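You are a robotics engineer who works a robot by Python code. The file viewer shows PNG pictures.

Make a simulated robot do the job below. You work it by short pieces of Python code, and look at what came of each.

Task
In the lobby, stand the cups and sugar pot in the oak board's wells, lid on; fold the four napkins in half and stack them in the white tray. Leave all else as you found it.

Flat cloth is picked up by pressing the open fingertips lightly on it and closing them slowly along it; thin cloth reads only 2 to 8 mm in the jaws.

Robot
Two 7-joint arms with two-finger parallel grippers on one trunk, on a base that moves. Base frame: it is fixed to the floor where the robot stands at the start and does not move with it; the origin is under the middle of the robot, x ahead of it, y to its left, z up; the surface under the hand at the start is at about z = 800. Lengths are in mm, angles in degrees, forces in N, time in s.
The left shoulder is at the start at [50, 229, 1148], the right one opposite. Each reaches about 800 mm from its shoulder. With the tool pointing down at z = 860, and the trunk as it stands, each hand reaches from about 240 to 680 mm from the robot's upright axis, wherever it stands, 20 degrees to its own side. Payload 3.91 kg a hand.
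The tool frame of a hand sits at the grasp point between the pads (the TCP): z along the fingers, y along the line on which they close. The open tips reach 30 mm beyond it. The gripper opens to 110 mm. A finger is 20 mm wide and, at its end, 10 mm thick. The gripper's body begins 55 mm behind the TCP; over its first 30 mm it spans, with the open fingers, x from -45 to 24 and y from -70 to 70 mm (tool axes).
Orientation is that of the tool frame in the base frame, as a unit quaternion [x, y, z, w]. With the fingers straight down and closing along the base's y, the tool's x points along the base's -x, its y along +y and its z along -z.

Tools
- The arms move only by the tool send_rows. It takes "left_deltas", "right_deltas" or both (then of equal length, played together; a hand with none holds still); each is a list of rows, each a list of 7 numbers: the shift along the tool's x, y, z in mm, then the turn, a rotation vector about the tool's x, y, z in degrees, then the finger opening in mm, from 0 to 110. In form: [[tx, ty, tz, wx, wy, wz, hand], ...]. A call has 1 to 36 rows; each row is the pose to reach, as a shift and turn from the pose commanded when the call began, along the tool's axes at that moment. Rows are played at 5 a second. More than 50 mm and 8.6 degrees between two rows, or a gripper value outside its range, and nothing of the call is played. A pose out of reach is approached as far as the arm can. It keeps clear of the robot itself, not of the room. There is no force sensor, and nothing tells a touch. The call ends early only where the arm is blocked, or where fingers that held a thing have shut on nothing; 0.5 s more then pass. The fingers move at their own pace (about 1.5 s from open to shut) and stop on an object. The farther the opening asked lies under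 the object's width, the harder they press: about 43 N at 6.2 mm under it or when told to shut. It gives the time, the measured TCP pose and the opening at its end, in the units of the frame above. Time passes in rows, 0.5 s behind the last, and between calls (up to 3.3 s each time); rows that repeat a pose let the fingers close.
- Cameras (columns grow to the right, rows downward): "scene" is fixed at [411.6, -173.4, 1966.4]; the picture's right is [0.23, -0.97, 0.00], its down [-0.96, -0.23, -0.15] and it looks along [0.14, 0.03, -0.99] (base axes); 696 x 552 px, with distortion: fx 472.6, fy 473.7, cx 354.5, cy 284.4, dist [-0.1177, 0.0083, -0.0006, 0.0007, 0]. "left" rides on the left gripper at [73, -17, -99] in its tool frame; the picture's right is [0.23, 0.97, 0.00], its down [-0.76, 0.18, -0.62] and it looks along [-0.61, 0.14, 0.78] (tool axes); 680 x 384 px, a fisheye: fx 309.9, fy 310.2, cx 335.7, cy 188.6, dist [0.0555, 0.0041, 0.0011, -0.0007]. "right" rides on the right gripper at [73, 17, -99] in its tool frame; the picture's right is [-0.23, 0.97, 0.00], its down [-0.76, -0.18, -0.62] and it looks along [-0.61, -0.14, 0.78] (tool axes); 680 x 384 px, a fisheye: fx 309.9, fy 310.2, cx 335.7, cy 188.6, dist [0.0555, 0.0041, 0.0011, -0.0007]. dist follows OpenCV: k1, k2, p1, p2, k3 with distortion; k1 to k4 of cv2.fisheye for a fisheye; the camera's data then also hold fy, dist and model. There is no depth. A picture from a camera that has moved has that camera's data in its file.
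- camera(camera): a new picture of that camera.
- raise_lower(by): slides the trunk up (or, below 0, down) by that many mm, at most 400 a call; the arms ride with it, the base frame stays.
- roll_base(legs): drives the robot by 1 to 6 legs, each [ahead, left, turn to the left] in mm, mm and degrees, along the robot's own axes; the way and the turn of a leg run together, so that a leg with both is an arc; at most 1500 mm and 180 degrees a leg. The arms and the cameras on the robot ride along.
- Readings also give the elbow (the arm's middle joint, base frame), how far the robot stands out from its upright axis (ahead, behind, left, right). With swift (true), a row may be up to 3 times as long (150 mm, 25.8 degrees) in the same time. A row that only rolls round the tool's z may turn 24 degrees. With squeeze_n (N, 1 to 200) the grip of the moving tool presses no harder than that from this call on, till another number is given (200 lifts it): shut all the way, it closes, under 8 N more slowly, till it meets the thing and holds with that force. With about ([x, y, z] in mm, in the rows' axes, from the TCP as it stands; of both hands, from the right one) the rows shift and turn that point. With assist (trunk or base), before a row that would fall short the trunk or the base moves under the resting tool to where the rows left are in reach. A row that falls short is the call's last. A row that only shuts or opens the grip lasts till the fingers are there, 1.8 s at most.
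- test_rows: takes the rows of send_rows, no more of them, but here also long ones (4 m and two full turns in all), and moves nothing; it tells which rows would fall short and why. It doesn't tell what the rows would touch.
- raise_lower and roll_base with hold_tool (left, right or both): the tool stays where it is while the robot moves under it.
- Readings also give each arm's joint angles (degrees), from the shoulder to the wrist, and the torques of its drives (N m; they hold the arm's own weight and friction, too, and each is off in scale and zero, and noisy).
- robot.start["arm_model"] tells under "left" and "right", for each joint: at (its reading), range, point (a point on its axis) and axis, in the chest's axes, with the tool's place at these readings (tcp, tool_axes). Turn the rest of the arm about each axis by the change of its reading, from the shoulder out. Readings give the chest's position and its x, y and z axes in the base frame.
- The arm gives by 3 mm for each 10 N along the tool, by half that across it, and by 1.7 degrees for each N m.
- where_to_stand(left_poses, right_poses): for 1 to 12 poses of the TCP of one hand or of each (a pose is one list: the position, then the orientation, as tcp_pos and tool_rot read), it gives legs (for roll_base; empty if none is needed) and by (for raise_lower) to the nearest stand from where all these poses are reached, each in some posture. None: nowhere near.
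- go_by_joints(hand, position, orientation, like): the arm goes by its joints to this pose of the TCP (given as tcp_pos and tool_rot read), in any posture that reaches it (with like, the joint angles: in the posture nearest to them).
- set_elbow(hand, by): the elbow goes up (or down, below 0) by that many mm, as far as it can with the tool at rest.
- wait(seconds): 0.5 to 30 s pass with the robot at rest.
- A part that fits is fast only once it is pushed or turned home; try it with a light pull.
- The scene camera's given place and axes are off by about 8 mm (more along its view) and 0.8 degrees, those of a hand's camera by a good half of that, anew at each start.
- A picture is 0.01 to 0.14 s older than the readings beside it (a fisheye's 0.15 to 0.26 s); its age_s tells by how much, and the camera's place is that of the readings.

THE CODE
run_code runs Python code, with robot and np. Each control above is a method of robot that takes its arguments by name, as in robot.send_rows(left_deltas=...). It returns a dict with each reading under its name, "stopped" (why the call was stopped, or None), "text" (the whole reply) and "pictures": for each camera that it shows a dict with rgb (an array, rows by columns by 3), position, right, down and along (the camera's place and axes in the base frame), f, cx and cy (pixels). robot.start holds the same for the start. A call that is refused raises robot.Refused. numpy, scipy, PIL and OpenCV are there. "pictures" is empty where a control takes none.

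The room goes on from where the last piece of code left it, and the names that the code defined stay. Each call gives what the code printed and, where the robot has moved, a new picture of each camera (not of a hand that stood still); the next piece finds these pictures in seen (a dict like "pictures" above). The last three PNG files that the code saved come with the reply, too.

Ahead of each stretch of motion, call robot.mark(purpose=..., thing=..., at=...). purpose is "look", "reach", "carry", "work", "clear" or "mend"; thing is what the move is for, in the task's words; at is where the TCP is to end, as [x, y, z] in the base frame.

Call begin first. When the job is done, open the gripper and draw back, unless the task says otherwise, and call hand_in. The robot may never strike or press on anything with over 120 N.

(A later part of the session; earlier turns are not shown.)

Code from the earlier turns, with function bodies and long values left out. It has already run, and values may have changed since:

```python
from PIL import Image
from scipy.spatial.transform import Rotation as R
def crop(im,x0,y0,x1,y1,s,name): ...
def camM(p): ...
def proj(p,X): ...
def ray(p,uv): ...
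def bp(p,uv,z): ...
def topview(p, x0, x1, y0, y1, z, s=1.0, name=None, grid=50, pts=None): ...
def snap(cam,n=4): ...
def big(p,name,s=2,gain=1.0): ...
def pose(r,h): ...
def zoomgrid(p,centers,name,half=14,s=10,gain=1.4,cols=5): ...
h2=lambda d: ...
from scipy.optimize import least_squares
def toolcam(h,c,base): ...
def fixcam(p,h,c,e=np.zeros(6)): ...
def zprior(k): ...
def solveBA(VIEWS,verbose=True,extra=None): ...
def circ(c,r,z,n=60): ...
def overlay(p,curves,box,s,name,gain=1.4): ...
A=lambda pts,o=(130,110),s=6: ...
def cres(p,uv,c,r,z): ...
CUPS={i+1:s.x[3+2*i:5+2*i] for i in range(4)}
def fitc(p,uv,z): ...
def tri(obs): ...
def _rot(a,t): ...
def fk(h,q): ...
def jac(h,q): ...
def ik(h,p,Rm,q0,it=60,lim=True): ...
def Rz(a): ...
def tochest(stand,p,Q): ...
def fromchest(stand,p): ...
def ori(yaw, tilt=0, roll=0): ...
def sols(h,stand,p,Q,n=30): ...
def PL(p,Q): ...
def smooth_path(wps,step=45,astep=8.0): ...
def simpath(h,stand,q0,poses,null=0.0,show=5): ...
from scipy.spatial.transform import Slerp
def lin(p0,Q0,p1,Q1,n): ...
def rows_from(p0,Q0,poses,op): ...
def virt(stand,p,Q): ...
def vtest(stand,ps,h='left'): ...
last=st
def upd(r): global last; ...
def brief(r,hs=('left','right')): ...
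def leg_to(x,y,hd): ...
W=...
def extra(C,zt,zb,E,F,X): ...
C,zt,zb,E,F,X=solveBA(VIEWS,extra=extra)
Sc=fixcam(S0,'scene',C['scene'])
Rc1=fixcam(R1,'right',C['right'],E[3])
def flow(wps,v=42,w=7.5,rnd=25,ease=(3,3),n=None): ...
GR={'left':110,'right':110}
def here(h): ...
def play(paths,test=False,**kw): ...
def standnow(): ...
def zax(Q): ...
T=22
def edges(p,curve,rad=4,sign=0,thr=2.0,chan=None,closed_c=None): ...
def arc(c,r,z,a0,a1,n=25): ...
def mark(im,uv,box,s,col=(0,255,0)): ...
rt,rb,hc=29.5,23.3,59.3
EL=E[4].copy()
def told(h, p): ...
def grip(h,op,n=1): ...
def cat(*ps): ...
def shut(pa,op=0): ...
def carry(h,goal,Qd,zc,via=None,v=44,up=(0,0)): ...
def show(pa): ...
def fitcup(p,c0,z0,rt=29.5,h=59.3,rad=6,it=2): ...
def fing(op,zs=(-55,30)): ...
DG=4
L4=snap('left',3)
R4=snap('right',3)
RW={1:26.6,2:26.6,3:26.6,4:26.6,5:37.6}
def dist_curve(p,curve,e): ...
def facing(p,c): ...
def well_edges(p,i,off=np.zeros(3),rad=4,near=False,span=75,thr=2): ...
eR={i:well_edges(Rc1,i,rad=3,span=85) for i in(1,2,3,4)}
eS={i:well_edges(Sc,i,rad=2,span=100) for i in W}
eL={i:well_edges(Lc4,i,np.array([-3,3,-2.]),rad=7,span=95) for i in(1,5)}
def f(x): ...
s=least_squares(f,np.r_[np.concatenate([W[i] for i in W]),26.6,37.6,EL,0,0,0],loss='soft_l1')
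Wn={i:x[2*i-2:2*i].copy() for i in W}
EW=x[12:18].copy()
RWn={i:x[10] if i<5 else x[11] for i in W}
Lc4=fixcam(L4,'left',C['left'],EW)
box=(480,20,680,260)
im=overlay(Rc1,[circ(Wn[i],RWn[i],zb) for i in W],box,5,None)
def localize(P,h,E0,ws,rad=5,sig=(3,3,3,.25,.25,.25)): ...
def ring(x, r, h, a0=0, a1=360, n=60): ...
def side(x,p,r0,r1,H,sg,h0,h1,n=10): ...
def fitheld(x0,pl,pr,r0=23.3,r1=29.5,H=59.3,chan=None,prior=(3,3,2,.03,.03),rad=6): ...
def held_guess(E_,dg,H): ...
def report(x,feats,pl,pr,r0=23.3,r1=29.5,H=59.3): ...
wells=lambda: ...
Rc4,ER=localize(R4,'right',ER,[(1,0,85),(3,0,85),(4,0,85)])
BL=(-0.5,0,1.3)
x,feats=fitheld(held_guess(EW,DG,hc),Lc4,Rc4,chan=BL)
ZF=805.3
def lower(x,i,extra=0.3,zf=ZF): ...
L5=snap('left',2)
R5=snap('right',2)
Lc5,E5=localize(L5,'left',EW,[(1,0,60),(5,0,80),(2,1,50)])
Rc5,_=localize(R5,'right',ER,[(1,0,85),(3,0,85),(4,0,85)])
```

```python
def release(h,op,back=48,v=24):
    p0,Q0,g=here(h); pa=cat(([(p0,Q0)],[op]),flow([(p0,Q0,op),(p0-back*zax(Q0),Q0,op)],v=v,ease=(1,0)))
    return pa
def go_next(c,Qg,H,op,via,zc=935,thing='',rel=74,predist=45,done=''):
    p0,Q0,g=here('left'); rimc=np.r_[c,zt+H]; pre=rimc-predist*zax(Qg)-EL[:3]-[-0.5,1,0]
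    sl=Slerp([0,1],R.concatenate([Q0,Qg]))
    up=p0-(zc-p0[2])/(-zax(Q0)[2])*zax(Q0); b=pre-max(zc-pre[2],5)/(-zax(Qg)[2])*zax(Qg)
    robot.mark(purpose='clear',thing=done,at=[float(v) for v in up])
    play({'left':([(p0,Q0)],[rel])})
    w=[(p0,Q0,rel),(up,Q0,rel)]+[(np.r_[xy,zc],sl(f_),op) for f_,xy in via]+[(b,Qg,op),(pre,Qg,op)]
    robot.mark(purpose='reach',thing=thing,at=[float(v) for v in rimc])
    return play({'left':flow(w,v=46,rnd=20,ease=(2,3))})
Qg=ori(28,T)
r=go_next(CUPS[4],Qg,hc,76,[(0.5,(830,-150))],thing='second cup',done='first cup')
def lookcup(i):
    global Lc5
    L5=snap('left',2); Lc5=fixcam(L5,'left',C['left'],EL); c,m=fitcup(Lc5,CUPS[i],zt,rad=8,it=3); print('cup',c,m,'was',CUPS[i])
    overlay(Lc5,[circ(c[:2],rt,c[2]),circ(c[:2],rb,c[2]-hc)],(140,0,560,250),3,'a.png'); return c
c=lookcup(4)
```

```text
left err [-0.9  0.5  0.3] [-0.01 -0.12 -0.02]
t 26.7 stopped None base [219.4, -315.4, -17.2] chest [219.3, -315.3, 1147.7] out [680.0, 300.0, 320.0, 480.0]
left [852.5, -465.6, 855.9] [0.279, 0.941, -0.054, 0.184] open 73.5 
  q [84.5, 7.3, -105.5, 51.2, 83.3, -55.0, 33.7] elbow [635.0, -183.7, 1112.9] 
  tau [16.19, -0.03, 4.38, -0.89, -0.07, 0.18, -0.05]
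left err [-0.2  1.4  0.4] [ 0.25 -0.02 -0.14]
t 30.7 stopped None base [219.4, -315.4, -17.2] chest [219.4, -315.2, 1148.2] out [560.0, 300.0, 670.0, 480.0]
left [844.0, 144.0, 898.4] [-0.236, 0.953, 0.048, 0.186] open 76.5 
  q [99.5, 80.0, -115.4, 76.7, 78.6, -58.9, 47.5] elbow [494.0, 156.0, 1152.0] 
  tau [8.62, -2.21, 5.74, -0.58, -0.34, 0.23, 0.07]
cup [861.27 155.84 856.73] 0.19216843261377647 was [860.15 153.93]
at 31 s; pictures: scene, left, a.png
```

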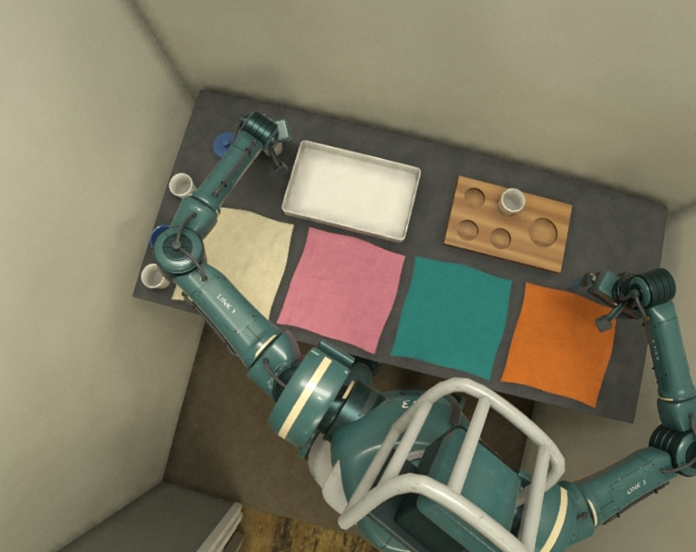

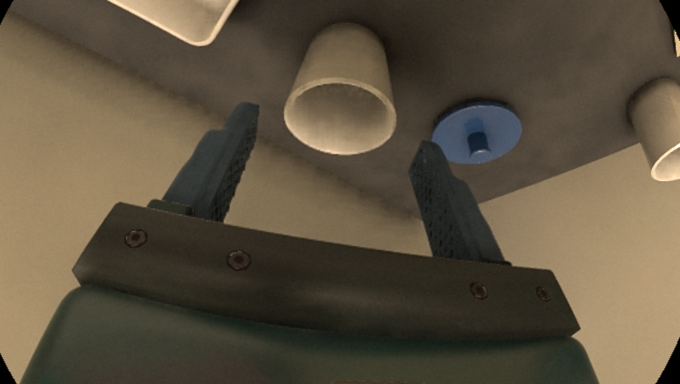

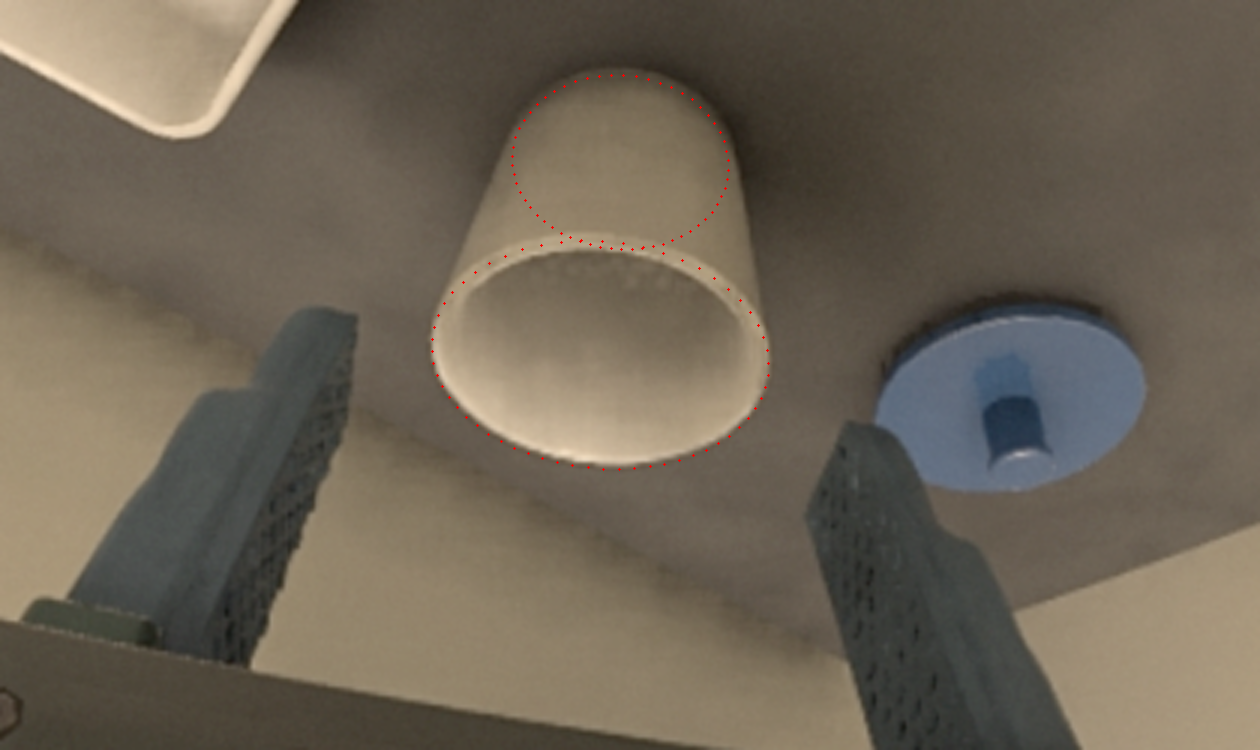

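```python
def pick(c,ztop,Qg,dg=4,sq=30):
    pg=told('left',np.r_[c,ztop]+dg*zax(Qg))
    r=play({'left':shut(flow([here('left'),(pg,Qg,GR['left'])],v=24,ease=(1,2)))},squeeze_n=sq); return r
def carry2(goal,Qd,zc,via,v=44):
    p0,Q0,g=here('left'); sl=Slerp([0,1],R.concatenate([Q0,Qd]))
    w=[(p0,Q0,g),(np.r_[p0[:2],zc],Q0,g)]+[(np.r_[xy,zc],sl(f_),g) for f_,xy in via]+[(np.r_[goal[:2],zc],Qd,g),(goal,Qd,g)]
    return flow(w,v=v,rnd=20,ease=(5,3))
def hover_at(i,Qd,H,dg=4): return np.r_[W[i],zb+13+H]+dg*zax(Qd)-EW[:3]-[-0.7,0.5,0.3]
r=pick([859.8,155.0],858.5,Qg)
assert 54<r['left_opening']<58
Qd=ori(-27,T); hov=hover_at(1,Qd,hc)
robot.mark(purpose='carry',thing='second cup',at=[float(v) for v in hov-[0,0,25]])
r=play({'left':carry2(hov,Qd,930,[(0.5,(850,-120))])})
def measure(i,wl,wr,H=59.3,dg=4,**kw):
    global Lc4,Rc4,EW1,ER
    L4=snap('left',3); R4=snap('right',3)
    Lc4,EW1=localize(L4,'left',EW,wl)
    if wr: Rc4,ER=localize(R4,'right',ER,wr)
    else: Rc4=None
    x,feats=fitheld(held_guess(EW1,dg,H),Lc4,Rc4,H=H,**kw); print('offset',x[:2]-W[i])
    report(x,feats,Lc4,Rc4,H=H,**{k:v for k,v in kw.items() if k in('r0','r1')}); return x
x=measure(1,[(1,1,60),(5,0,60)],[(3,0,85),(4,0,85)],chan=BL)
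```

```text
left err [-0.5  0.8  0.4] [ 0.01  0.03 -0.18]
t 33.4 stopped None base [219.4, -315.4, -17.2] chest [219.4, -315.3, 1148.2] out [560.0, 300.0, 680.0, 480.0]
left [859.3, 152.6, 852.0] [-0.236, 0.953, 0.046, 0.185] open 56.1 
  q [91.2, 74.5, -116.2, 67.5, 83.8, -50.2, 44.8] elbow [519.1, 139.1, 1141.3] 
  tau [9.15, -0.53, 5.01, -0.99, -0.2, 0.15, 0.04]
left err [-0.7  1.  -0.4] [ 0.04 -0.19 -0.09]
t 37.6 stopped None base [219.4, -315.4, -17.2] chest [219.4, -314.9, 1145.5] out [650.0, 300.0, 410.0, 480.0]
left [850.1, -378.8, 881.1] [0.23, 0.954, -0.044, 0.187] open 56.1 
  q [91.2, 23.7, -109.2, 72.4, 80.6, -55.7, 44.9] elbow [644.9, -94.9, 1145.0] 
  tau [15.77, 0.0, 5.68, -0.96, -0.28, 0.19, -0.04]
left E [ 4.6  -0.45  5.69 -0.11 -0.48 -0.04] n 66 med 0.24
right E [-1.08 -5.69 -1.5  -0.38  0.22 -0.3 ] n 66 med 0.21
held [ 852.61 -378.28  831.71] lean deg [-0.25 -0.03] med 0.55
offset [-1.35  1.54]
at 38 s; pictures: scene, left, a.png, b.png
```

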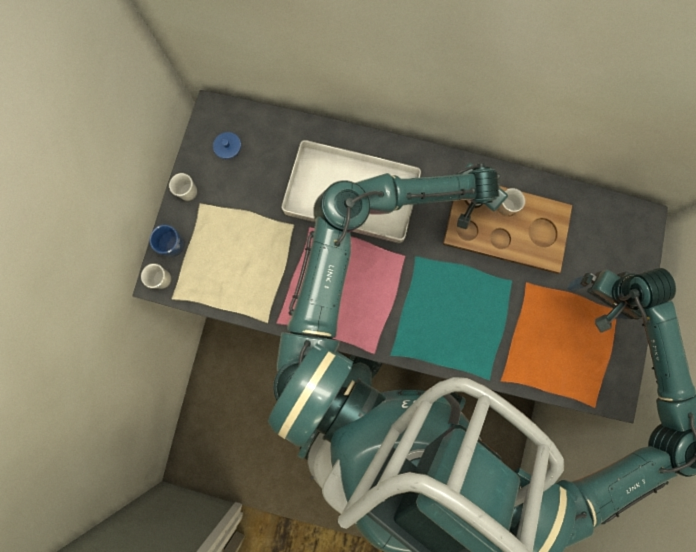

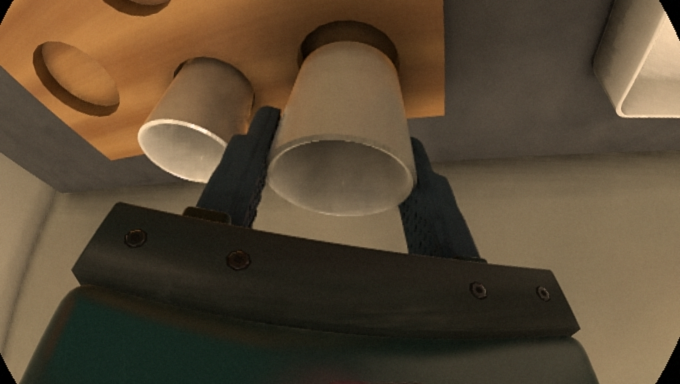

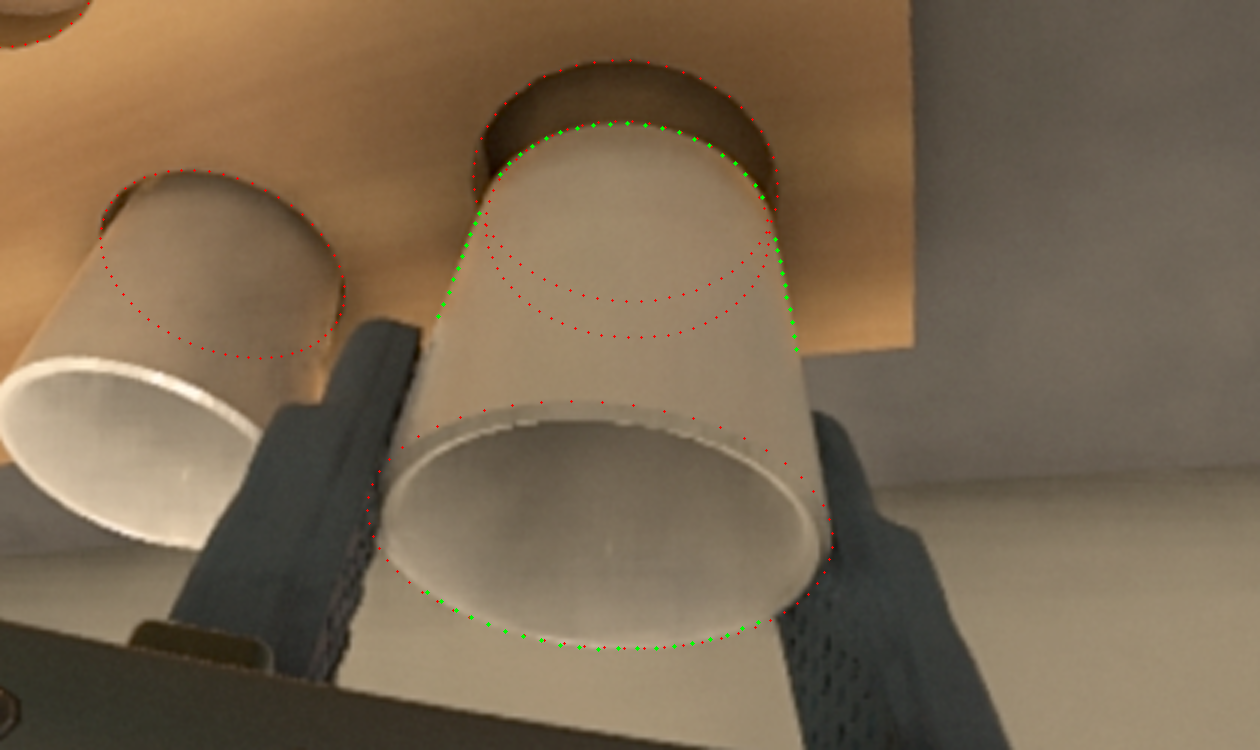

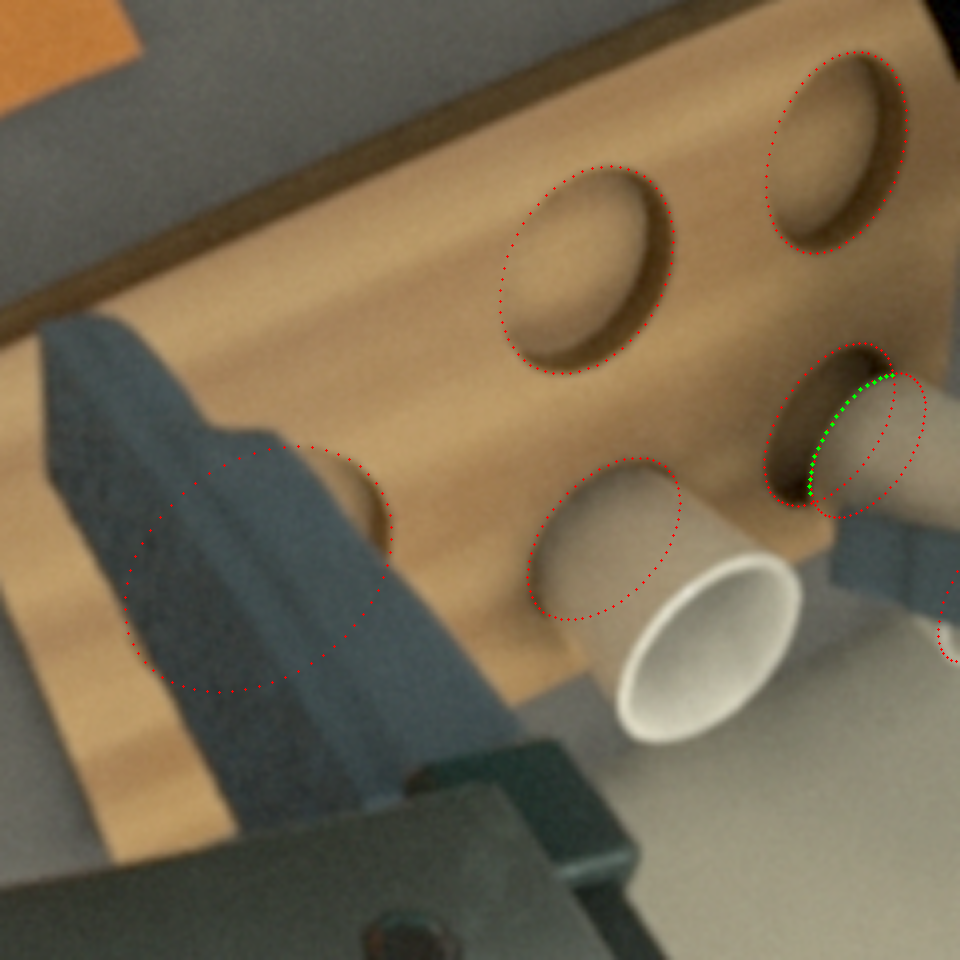

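```python
r=play({'left':lower(x,1,extra=-0.5)})
L5=snap('left',2); R5=snap('right',2)
Lc5,E5=localize(L5,'left',EW1,[(1,1,50),(5,0,70)])
Rc5,_=localize(R5,'right',ER,[(3,0,85),(4,0,85)])
report(np.r_[W[1],ZF,0,0],[],Lc5,Rc5)
```

```text
left err [-0.5  0.3  2.8] [ 0.01 -0.3  -0.08]
t 38.9 stopped None base [219.4, -315.4, -17.2] chest [218.9, -314.9, 1145.6] out [650.0, 300.0, 400.0, 480.0]
left [851.7, -381.1, 858.4] [0.23, 0.954, -0.044, 0.188] open 56.1 
  q [88.4, 22.5, -109.4, 69.9, 79.2, -53.9, 44.7] elbow [644.8, -102.1, 1130.8] 
  tau [13.84, 0.13, 4.85, -0.67, -0.02, 0.15, 0.0]
left E [ 4.71 -0.91  3.58 -0.07 -0.52 -0.1 ] n 53 med 0.25
right E [-1.61 -5.74 -1.28 -0.41  0.25 -0.39] n 66 med 0.2
at 39 s; pictures: scene, left, a.png, b.png
```

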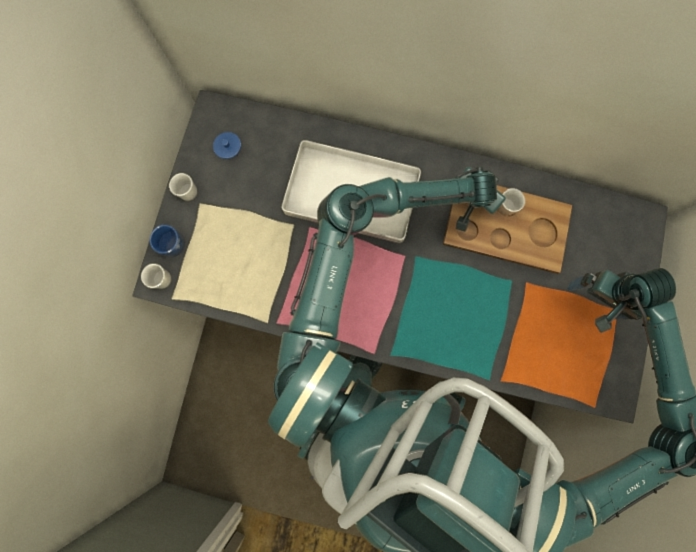

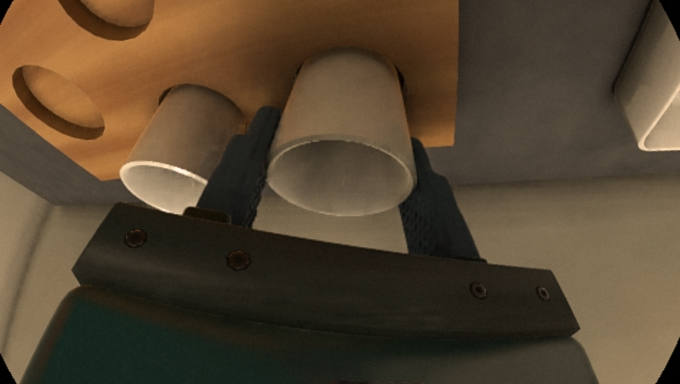

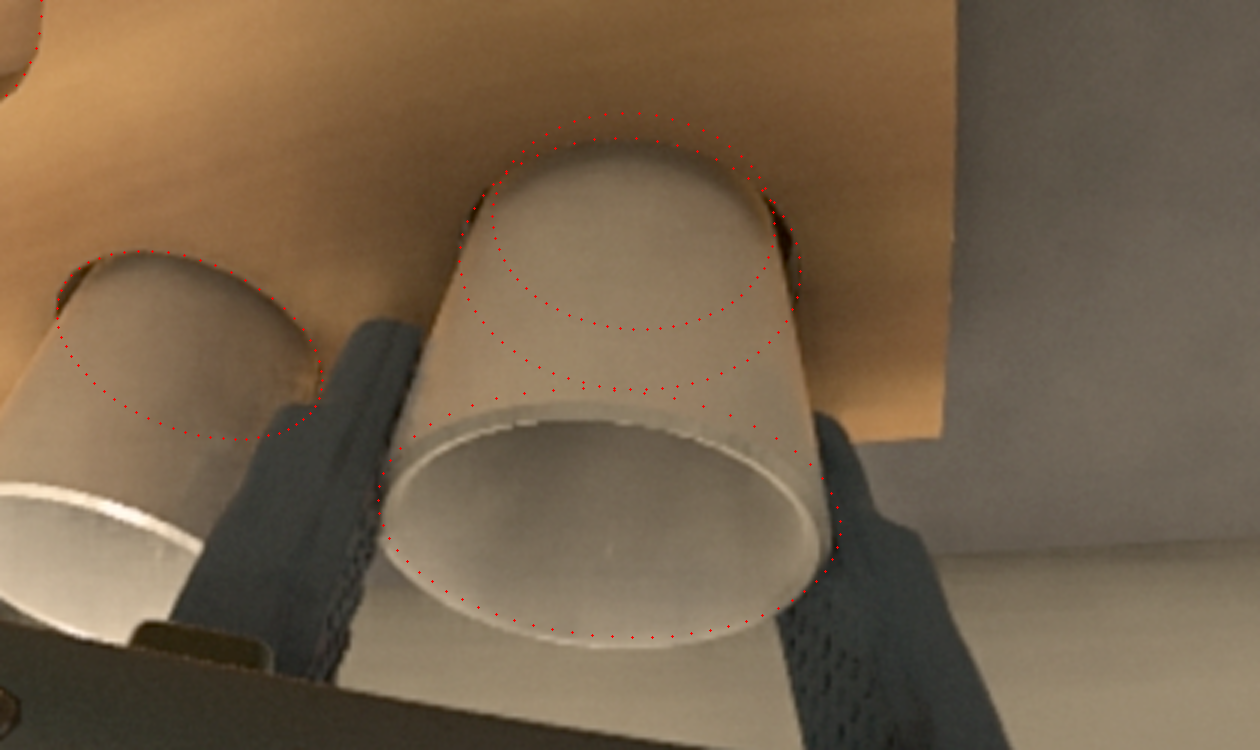

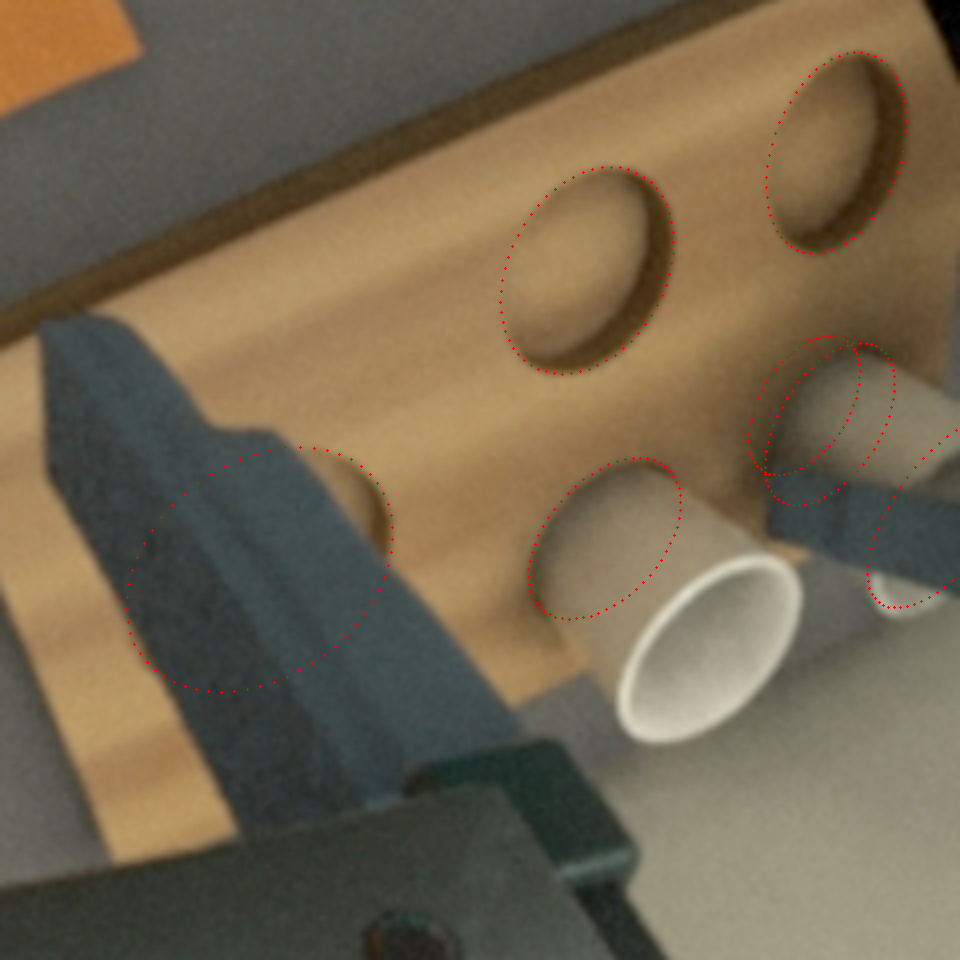

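```python
ZF=807.0
Qg=ori(48,T)
r=go_next(CUPS[2],Qg,hc,76,[(0.35,(820,-100)),(0.7,(750,150))],thing='third cup',done='second cup',rel=68)
def lookcup(i):
    global Lc5
    L5=snap('left',2); Lc5=fixcam(L5,'left',C['left'],EL)
    x,feats=fitheld(np.r_[CUPS[i],zt,0,0],Lc5,None,prior=(4,4,2,.001,.001),rad=8); print('was',CUPS[i])
    box=(140,0,560,250); im=overlay(Lc5,[ring(x,rb,0),ring(x,rt,hc)],box,3,None); [mark(im,e,box,3) for p,fn,e in feats]; Image.fromarray(im).save('a.png'); return x
c=lookcup(2)
```

```text
left err [-1.   1.2  0.6] [ 0.01 -0.3  -0.08]
t 39.5 stopped None base [219.4, -315.4, -17.2] chest [219.2, -314.9, 1145.4] out [650.0, 300.0, 400.0, 480.0]
left [851.2, -380.2, 856.2] [0.23, 0.954, -0.044, 0.188] open 68.1 
  q [88.3, 22.6, -109.5, 70.1, 79.0, -53.7, 44.9] elbow [645.0, -101.1, 1130.0] 
  tau [15.15, 0.49, 5.39, -0.85, -0.25, 0.26, 0.04]
left err [-0.7  0.9  0.4] [ 0.24 -0.09 -0.13]
t 44.2 stopped None base [219.4, -315.4, -17.2] chest [219.1, -314.9, 1149.8] out [560.0, 300.0, 780.0, 480.0]
left [679.9, 320.7, 898.4] [-0.398, 0.897, 0.079, 0.176] open 75.3 
  q [110.7, 111.1, -114.6, 82.0, 68.7, -66.7, 41.8] elbow [342.1, 197.1, 1108.9] 
  tau [1.34, -4.83, 6.01, 0.15, -0.17, 0.31, -0.04]
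held [693.76 336.36 800.92] lean deg [ 0.   -0.01] med 0.47
was [692.99 335.81]
at 44 s; pictures: scene, left, a.png
```

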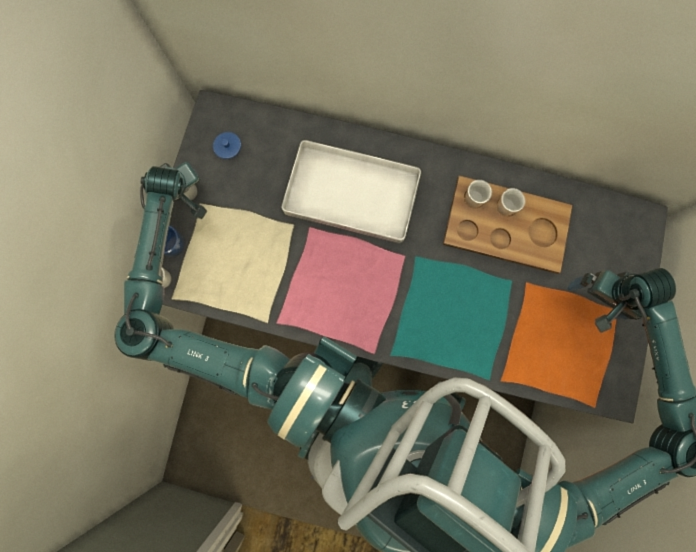

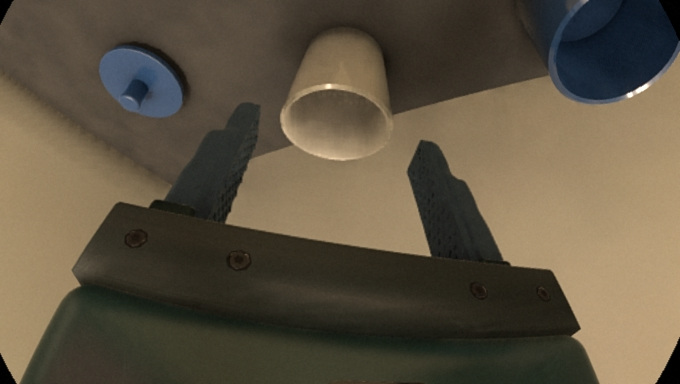

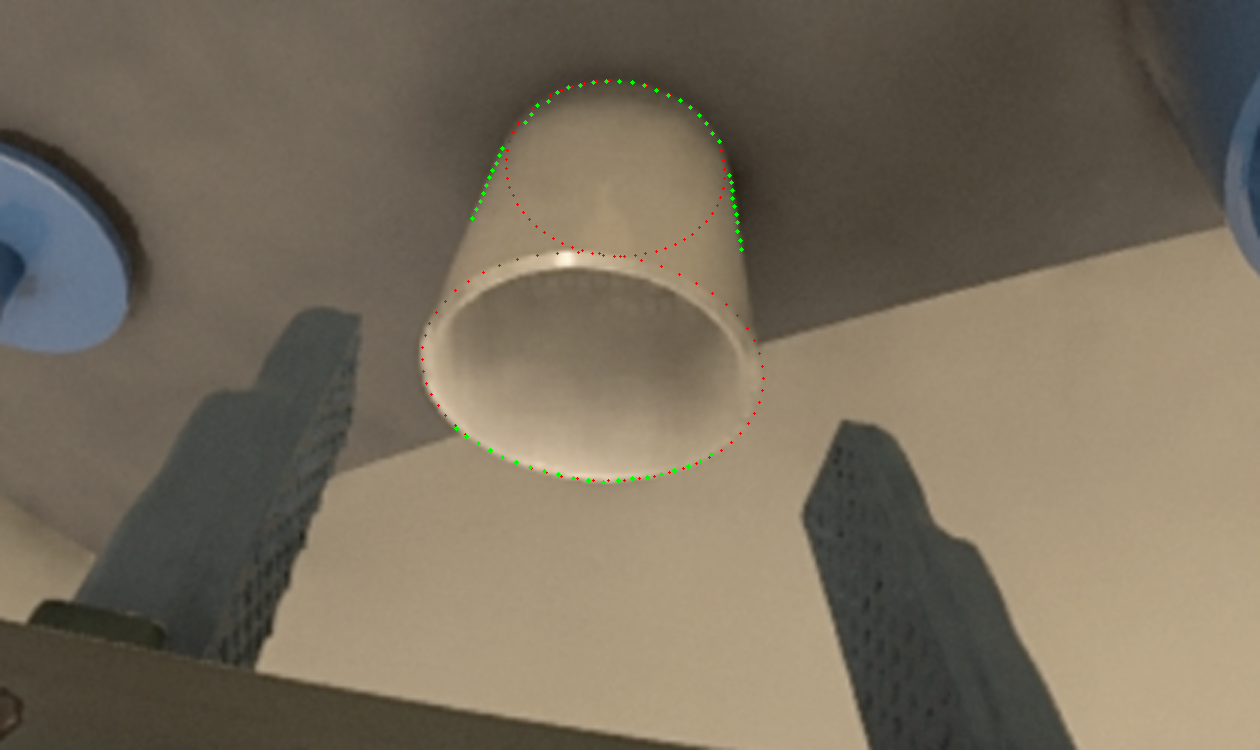

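```python
r=pick(c[:2],c[2]+hc-0.7,Qg)
assert 54<r['left_opening']<58
Qd=ori(-42,T); hov=hover_at(4,Qd,hc)
robot.mark(purpose='carry',thing='third cup',at=[float(v) for v in hov-[0,0,25]])
r=play({'left':carry2(hov,Qd,930,[(0.25,(750,150)),(0.6,(770,-150))])})
x=measure(4,[(4,1,60),(5,0,70)],[(3,0,60),(4,1,60)],chan=BL)
```

```text
left err [-0.2  0.8  0.4] [ 0.24 -0.09 -0.13]
t 46.3 stopped None base [219.4, -315.4, -17.2] chest [219.2, -314.8, 1149.8] out [560.0, 300.0, 800.0, 480.0]
left [693.8, 335.0, 853.0] [-0.398, 0.897, 0.079, 0.176] open 56.4 
  q [110.5, 105.2, -125.9, 72.7, 74.5, -55.4, 41.0] elbow [370.9, 194.9, 1115.9] 
  tau [2.73, -5.19, 5.51, -0.07, -0.19, 0.2, 0.04]
left err [-1.   0.5  0.2] [ 0.01 -0.12 -0.03]
t 51.9 stopped None base [219.4, -315.4, -17.2] chest [219.3, -314.9, 1147.4] out [600.0, 300.0, 360.0, 480.0]
left [763.1, -465.8, 881.7] [0.352, 0.916, -0.068, 0.179] open 56.4 
  q [91.4, 15.7, -108.8, 80.3, 77.9, -55.8, 46.4] elbow [645.0, -138.9, 1149.0] 
  tau [15.14, 0.57, 5.66, -0.6, -0.27, 0.19, 0.01]
left E [ 4.78 -1.58  3.54 -0.1  -0.53 -0.01] n 44 med 0.31
right E [-2.13 -5.46 -1.27 -0.4   0.19 -0.43] n 66 med 0.16
held [ 765.59 -464.94  831.35] lean deg [ 0.88 -0.42] med 0.75
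offset [-1.91  0.99]
at 52 s; pictures: scene, left, a.png, b.png
```

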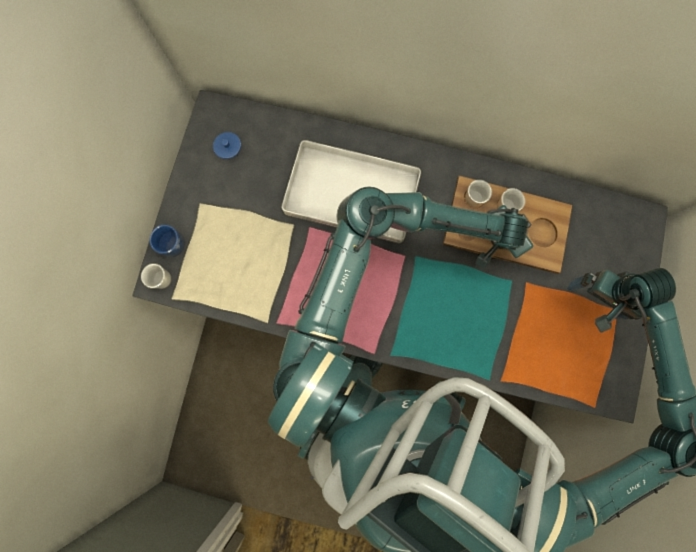

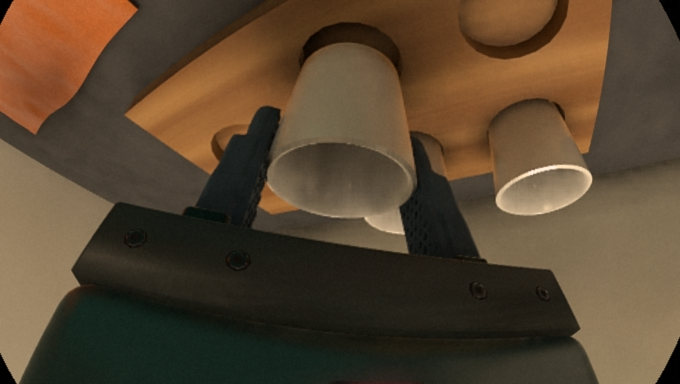

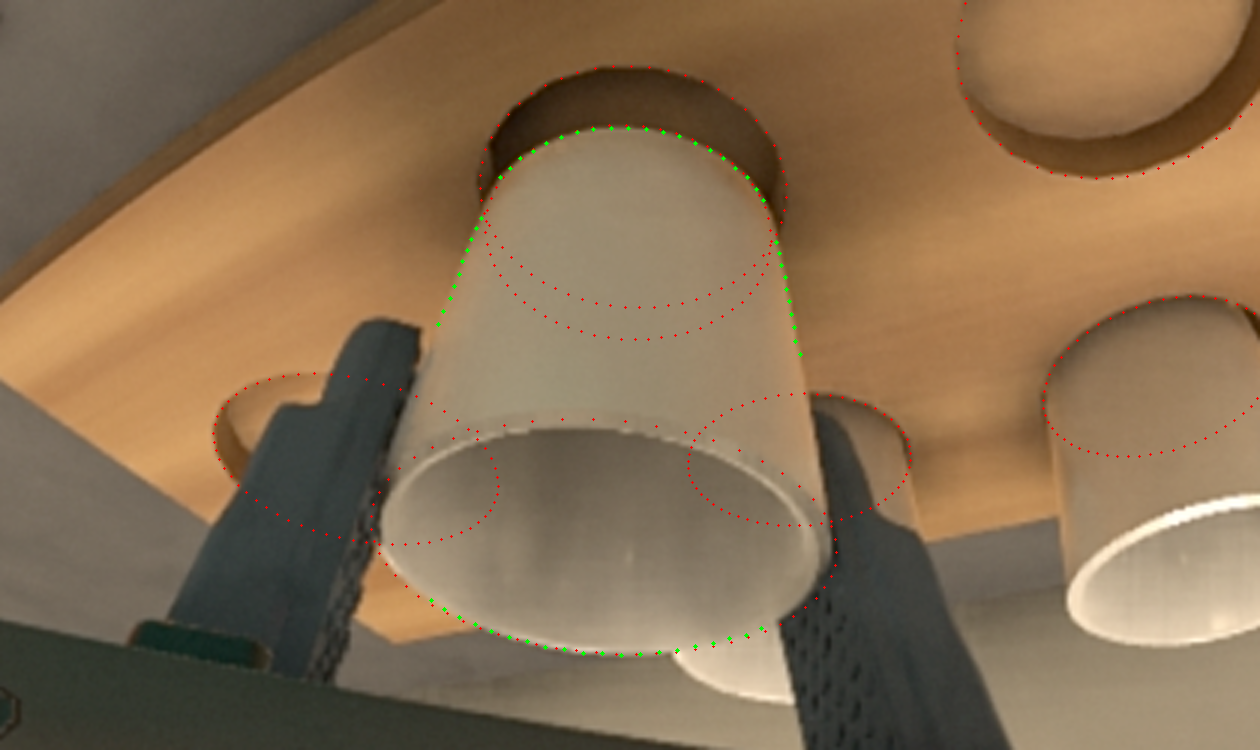

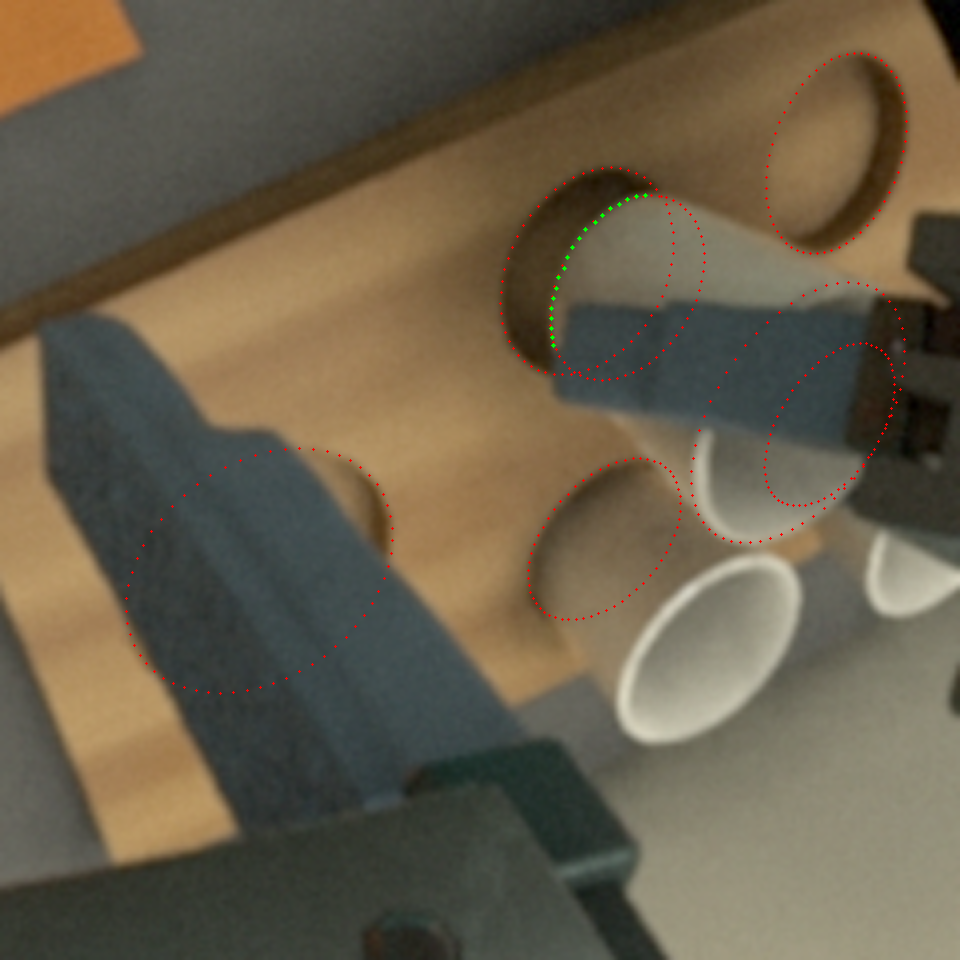

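```python
r=play({'left':lower(x,4,extra=0.3)})
L5=snap('left',2); R5=snap('right',2)
Lc5,E5=localize(L5,'left',EW1,[(4,1,50),(3,0,70)])
Rc5,_=localize(R5,'right',ER,[(3,0,40),(2,1,50)])
report(np.r_[W[4],ZF,0,0],[],Lc5,Rc5)
Qg=ori(40,T); p0,Q0,g=here('left'); sl=Slerp([0,1],R.concatenate([Q0,Qg]))
pa=flow([(p0,Q0,70),(p0-80*zax(Q0),Q0,70),([750,-100,935],sl(.4),76),([640,170,935],sl(.75),76),([440,318,930],Qg,76),([459,333,853],Qg,76)],v=46)
play({'left':pa},test=True); simpath('left',standnow(),last['left_joint angles'],pa[0],0.03,4);
```

```text
left err [-0.7  1.   3. ] [-0.03 -0.08  0.22]
t 53.1 stopped None base [219.4, -315.4, -17.2] chest [218.8, -314.6, 1147.9] out [600.0, 300.0, 360.0, 480.0]
left [765.3, -466.2, 858.2] [0.35, 0.917, -0.068, 0.179] open 56.4 
  q [89.4, 14.5, -110.7, 77.8, 77.1, -53.0, 46.4] elbow [643.9, -145.1, 1138.1] 
  tau [12.79, 0.34, 4.86, -0.42, -0.19, 0.27, 0.03]
left E [ 4.49 -1.43  3.68 -0.03 -0.62 -0.06] n 60 med 0.33
right E [-2.2  -5.18 -2.   -0.44  0.19 -0.39] n 48 med 0.19
26 rows: every row is in reach
0 [ 763. -464.  866.] [  90.   15. -109.   79.   77.  -54.   46.] [ 643. -140. 1139.] 0.1
4 [ 745. -368.  931.] [  96.   34. -106.  102.   74.  -64.   56.] [ 635.  -38. 1172.] 0.0
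8 [ 748. -185.  934.] [  97.   65. -106.  117.   70.  -68.   57.] [ 557.  105. 1161.] 0.0
12 [713. -10. 935.] [  95.   95. -102.  123.   69.  -69.   50.] [ 419.  188. 1143.] 0.0
16 [643. 157. 935.] [ 89. 120. -97. 119.  73. -65.  38.] [ 283.  196. 1148.] 0.0
20 [503. 271. 932.] [ 84. 145. -98. 115.  81. -58.  24.] [ 162.  147. 1170.] 0.0
24 [456. 331. 864.] [  76.  141. -112.  102.   87.  -37.   20.] [ 180.  155. 1195.] 0.0
25 [459. 333. 853.] [  77.  140. -114.  100.   86.  -36.   20.] [ 186.  159. 1192.] 0.0
at 53 s; pictures: scene, left, a.png, b.png
```

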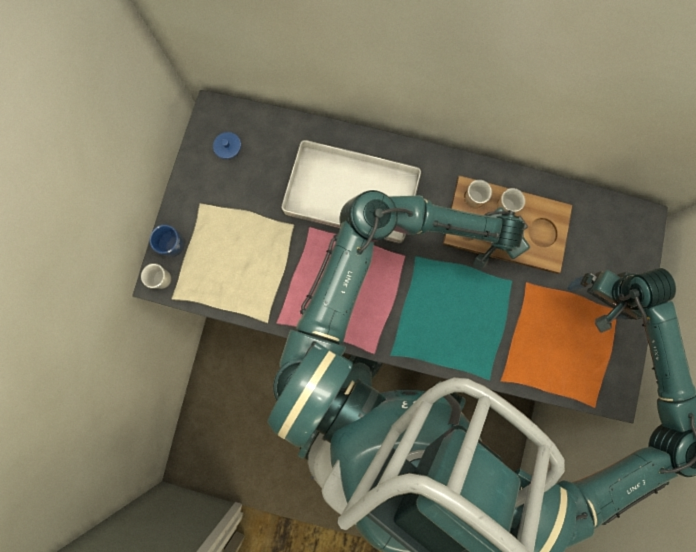

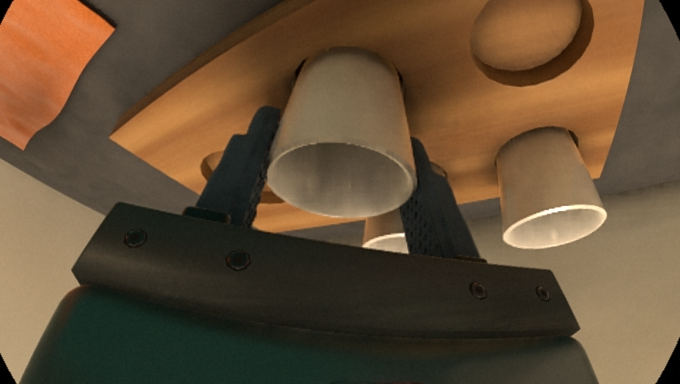

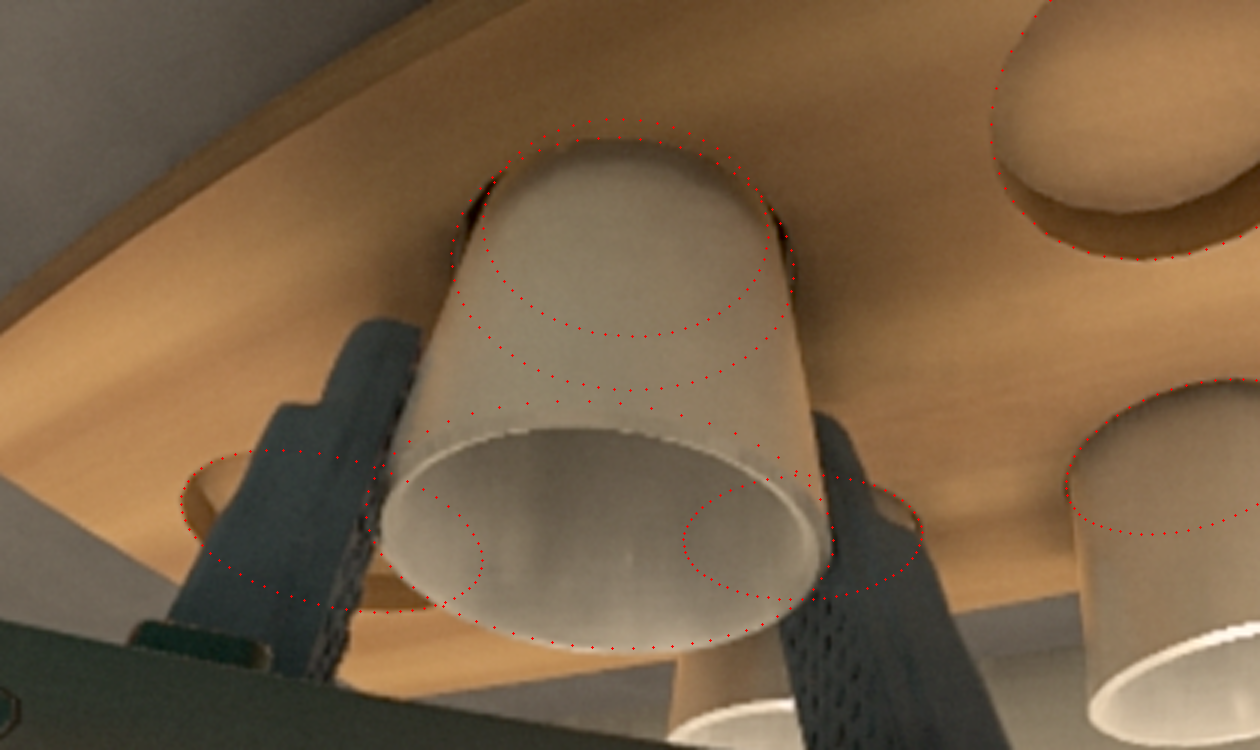

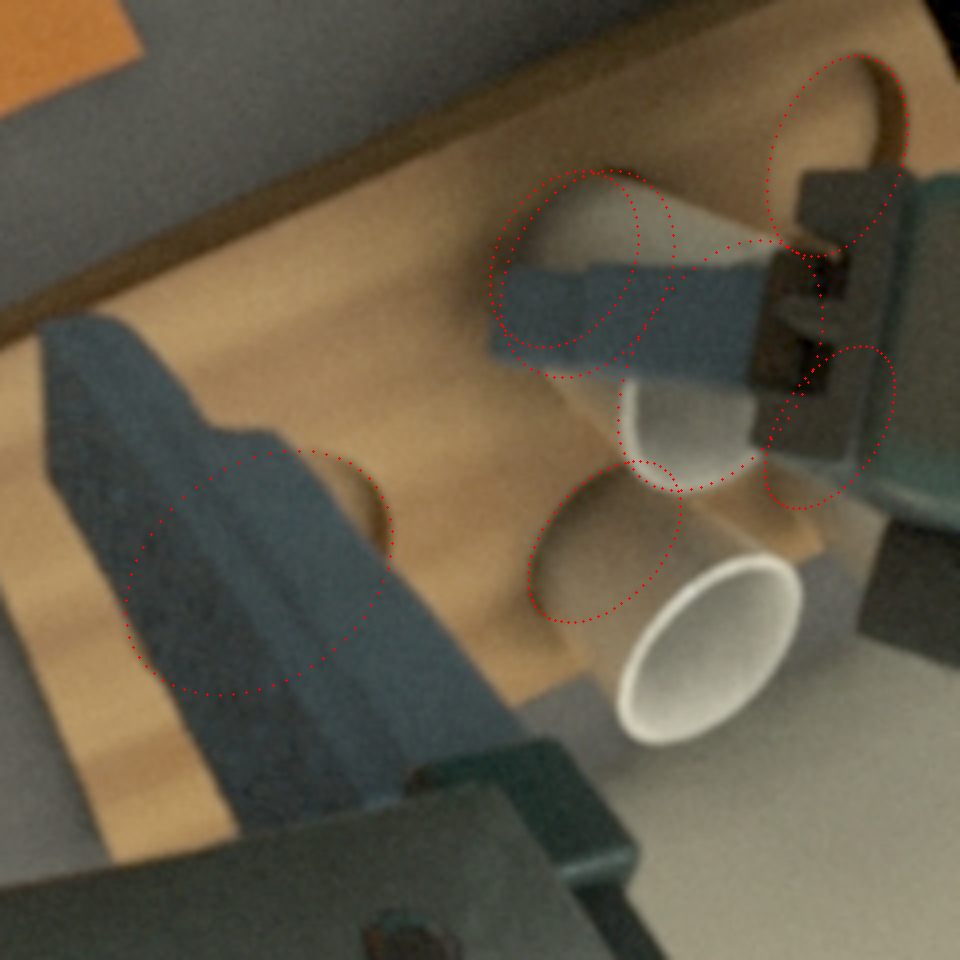

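```python
ZF=807.8
T1=10; Qg=ori(40,T1)
r=go_next(CUPS[1],Qg,hc,76,[(0.4,(750,-100)),(0.75,(630,200))],thing='fourth cup',done='third cup',rel=70,zc=922)
c=lookcup(1)
```

```text
left err [-1.1  1.   0.1] [-0.13 -0.04  0.2 ]
t 53.8 stopped None base [219.4, -315.4, -17.2] chest [219.1, -314.8, 1147.8] out [610.0, 300.0, 360.0, 480.0]
left [764.9, -466.2, 855.3] [0.35, 0.917, -0.069, 0.179] open 70.2 
  q [89.1, 14.5, -110.8, 77.8, 76.8, -52.8, 46.6] elbow [644.0, -144.9, 1136.0] 
  tau [15.44, 0.75, 5.59, -0.49, -0.28, 0.11, 0.03]
left err [-0.3  1.5  0.4] [-0.32  0.   -0.24]
t 59.1 stopped None base [219.4, -315.4, -17.2] chest [219.2, -314.9, 1147.8] out [560.0, 300.0, 720.0, 480.0]
left [451.3, 326.2, 901.0] [-0.339, 0.937, 0.027, 0.081] open 76.2 
  q [104.8, 144.5, -98.7, 97.8, 76.4, -82.0, 11.3] elbow [171.8, 145.0, 1084.1] 
  tau [-4.92, -2.19, 5.84, 1.04, 0.02, 0.18, 0.04]
held [460.6  334.99 802.82] lean deg [-0.01 -0.01] med 0.85
was [458.68 333.16]
at 59 s; pictures: scene, left, a.png
```

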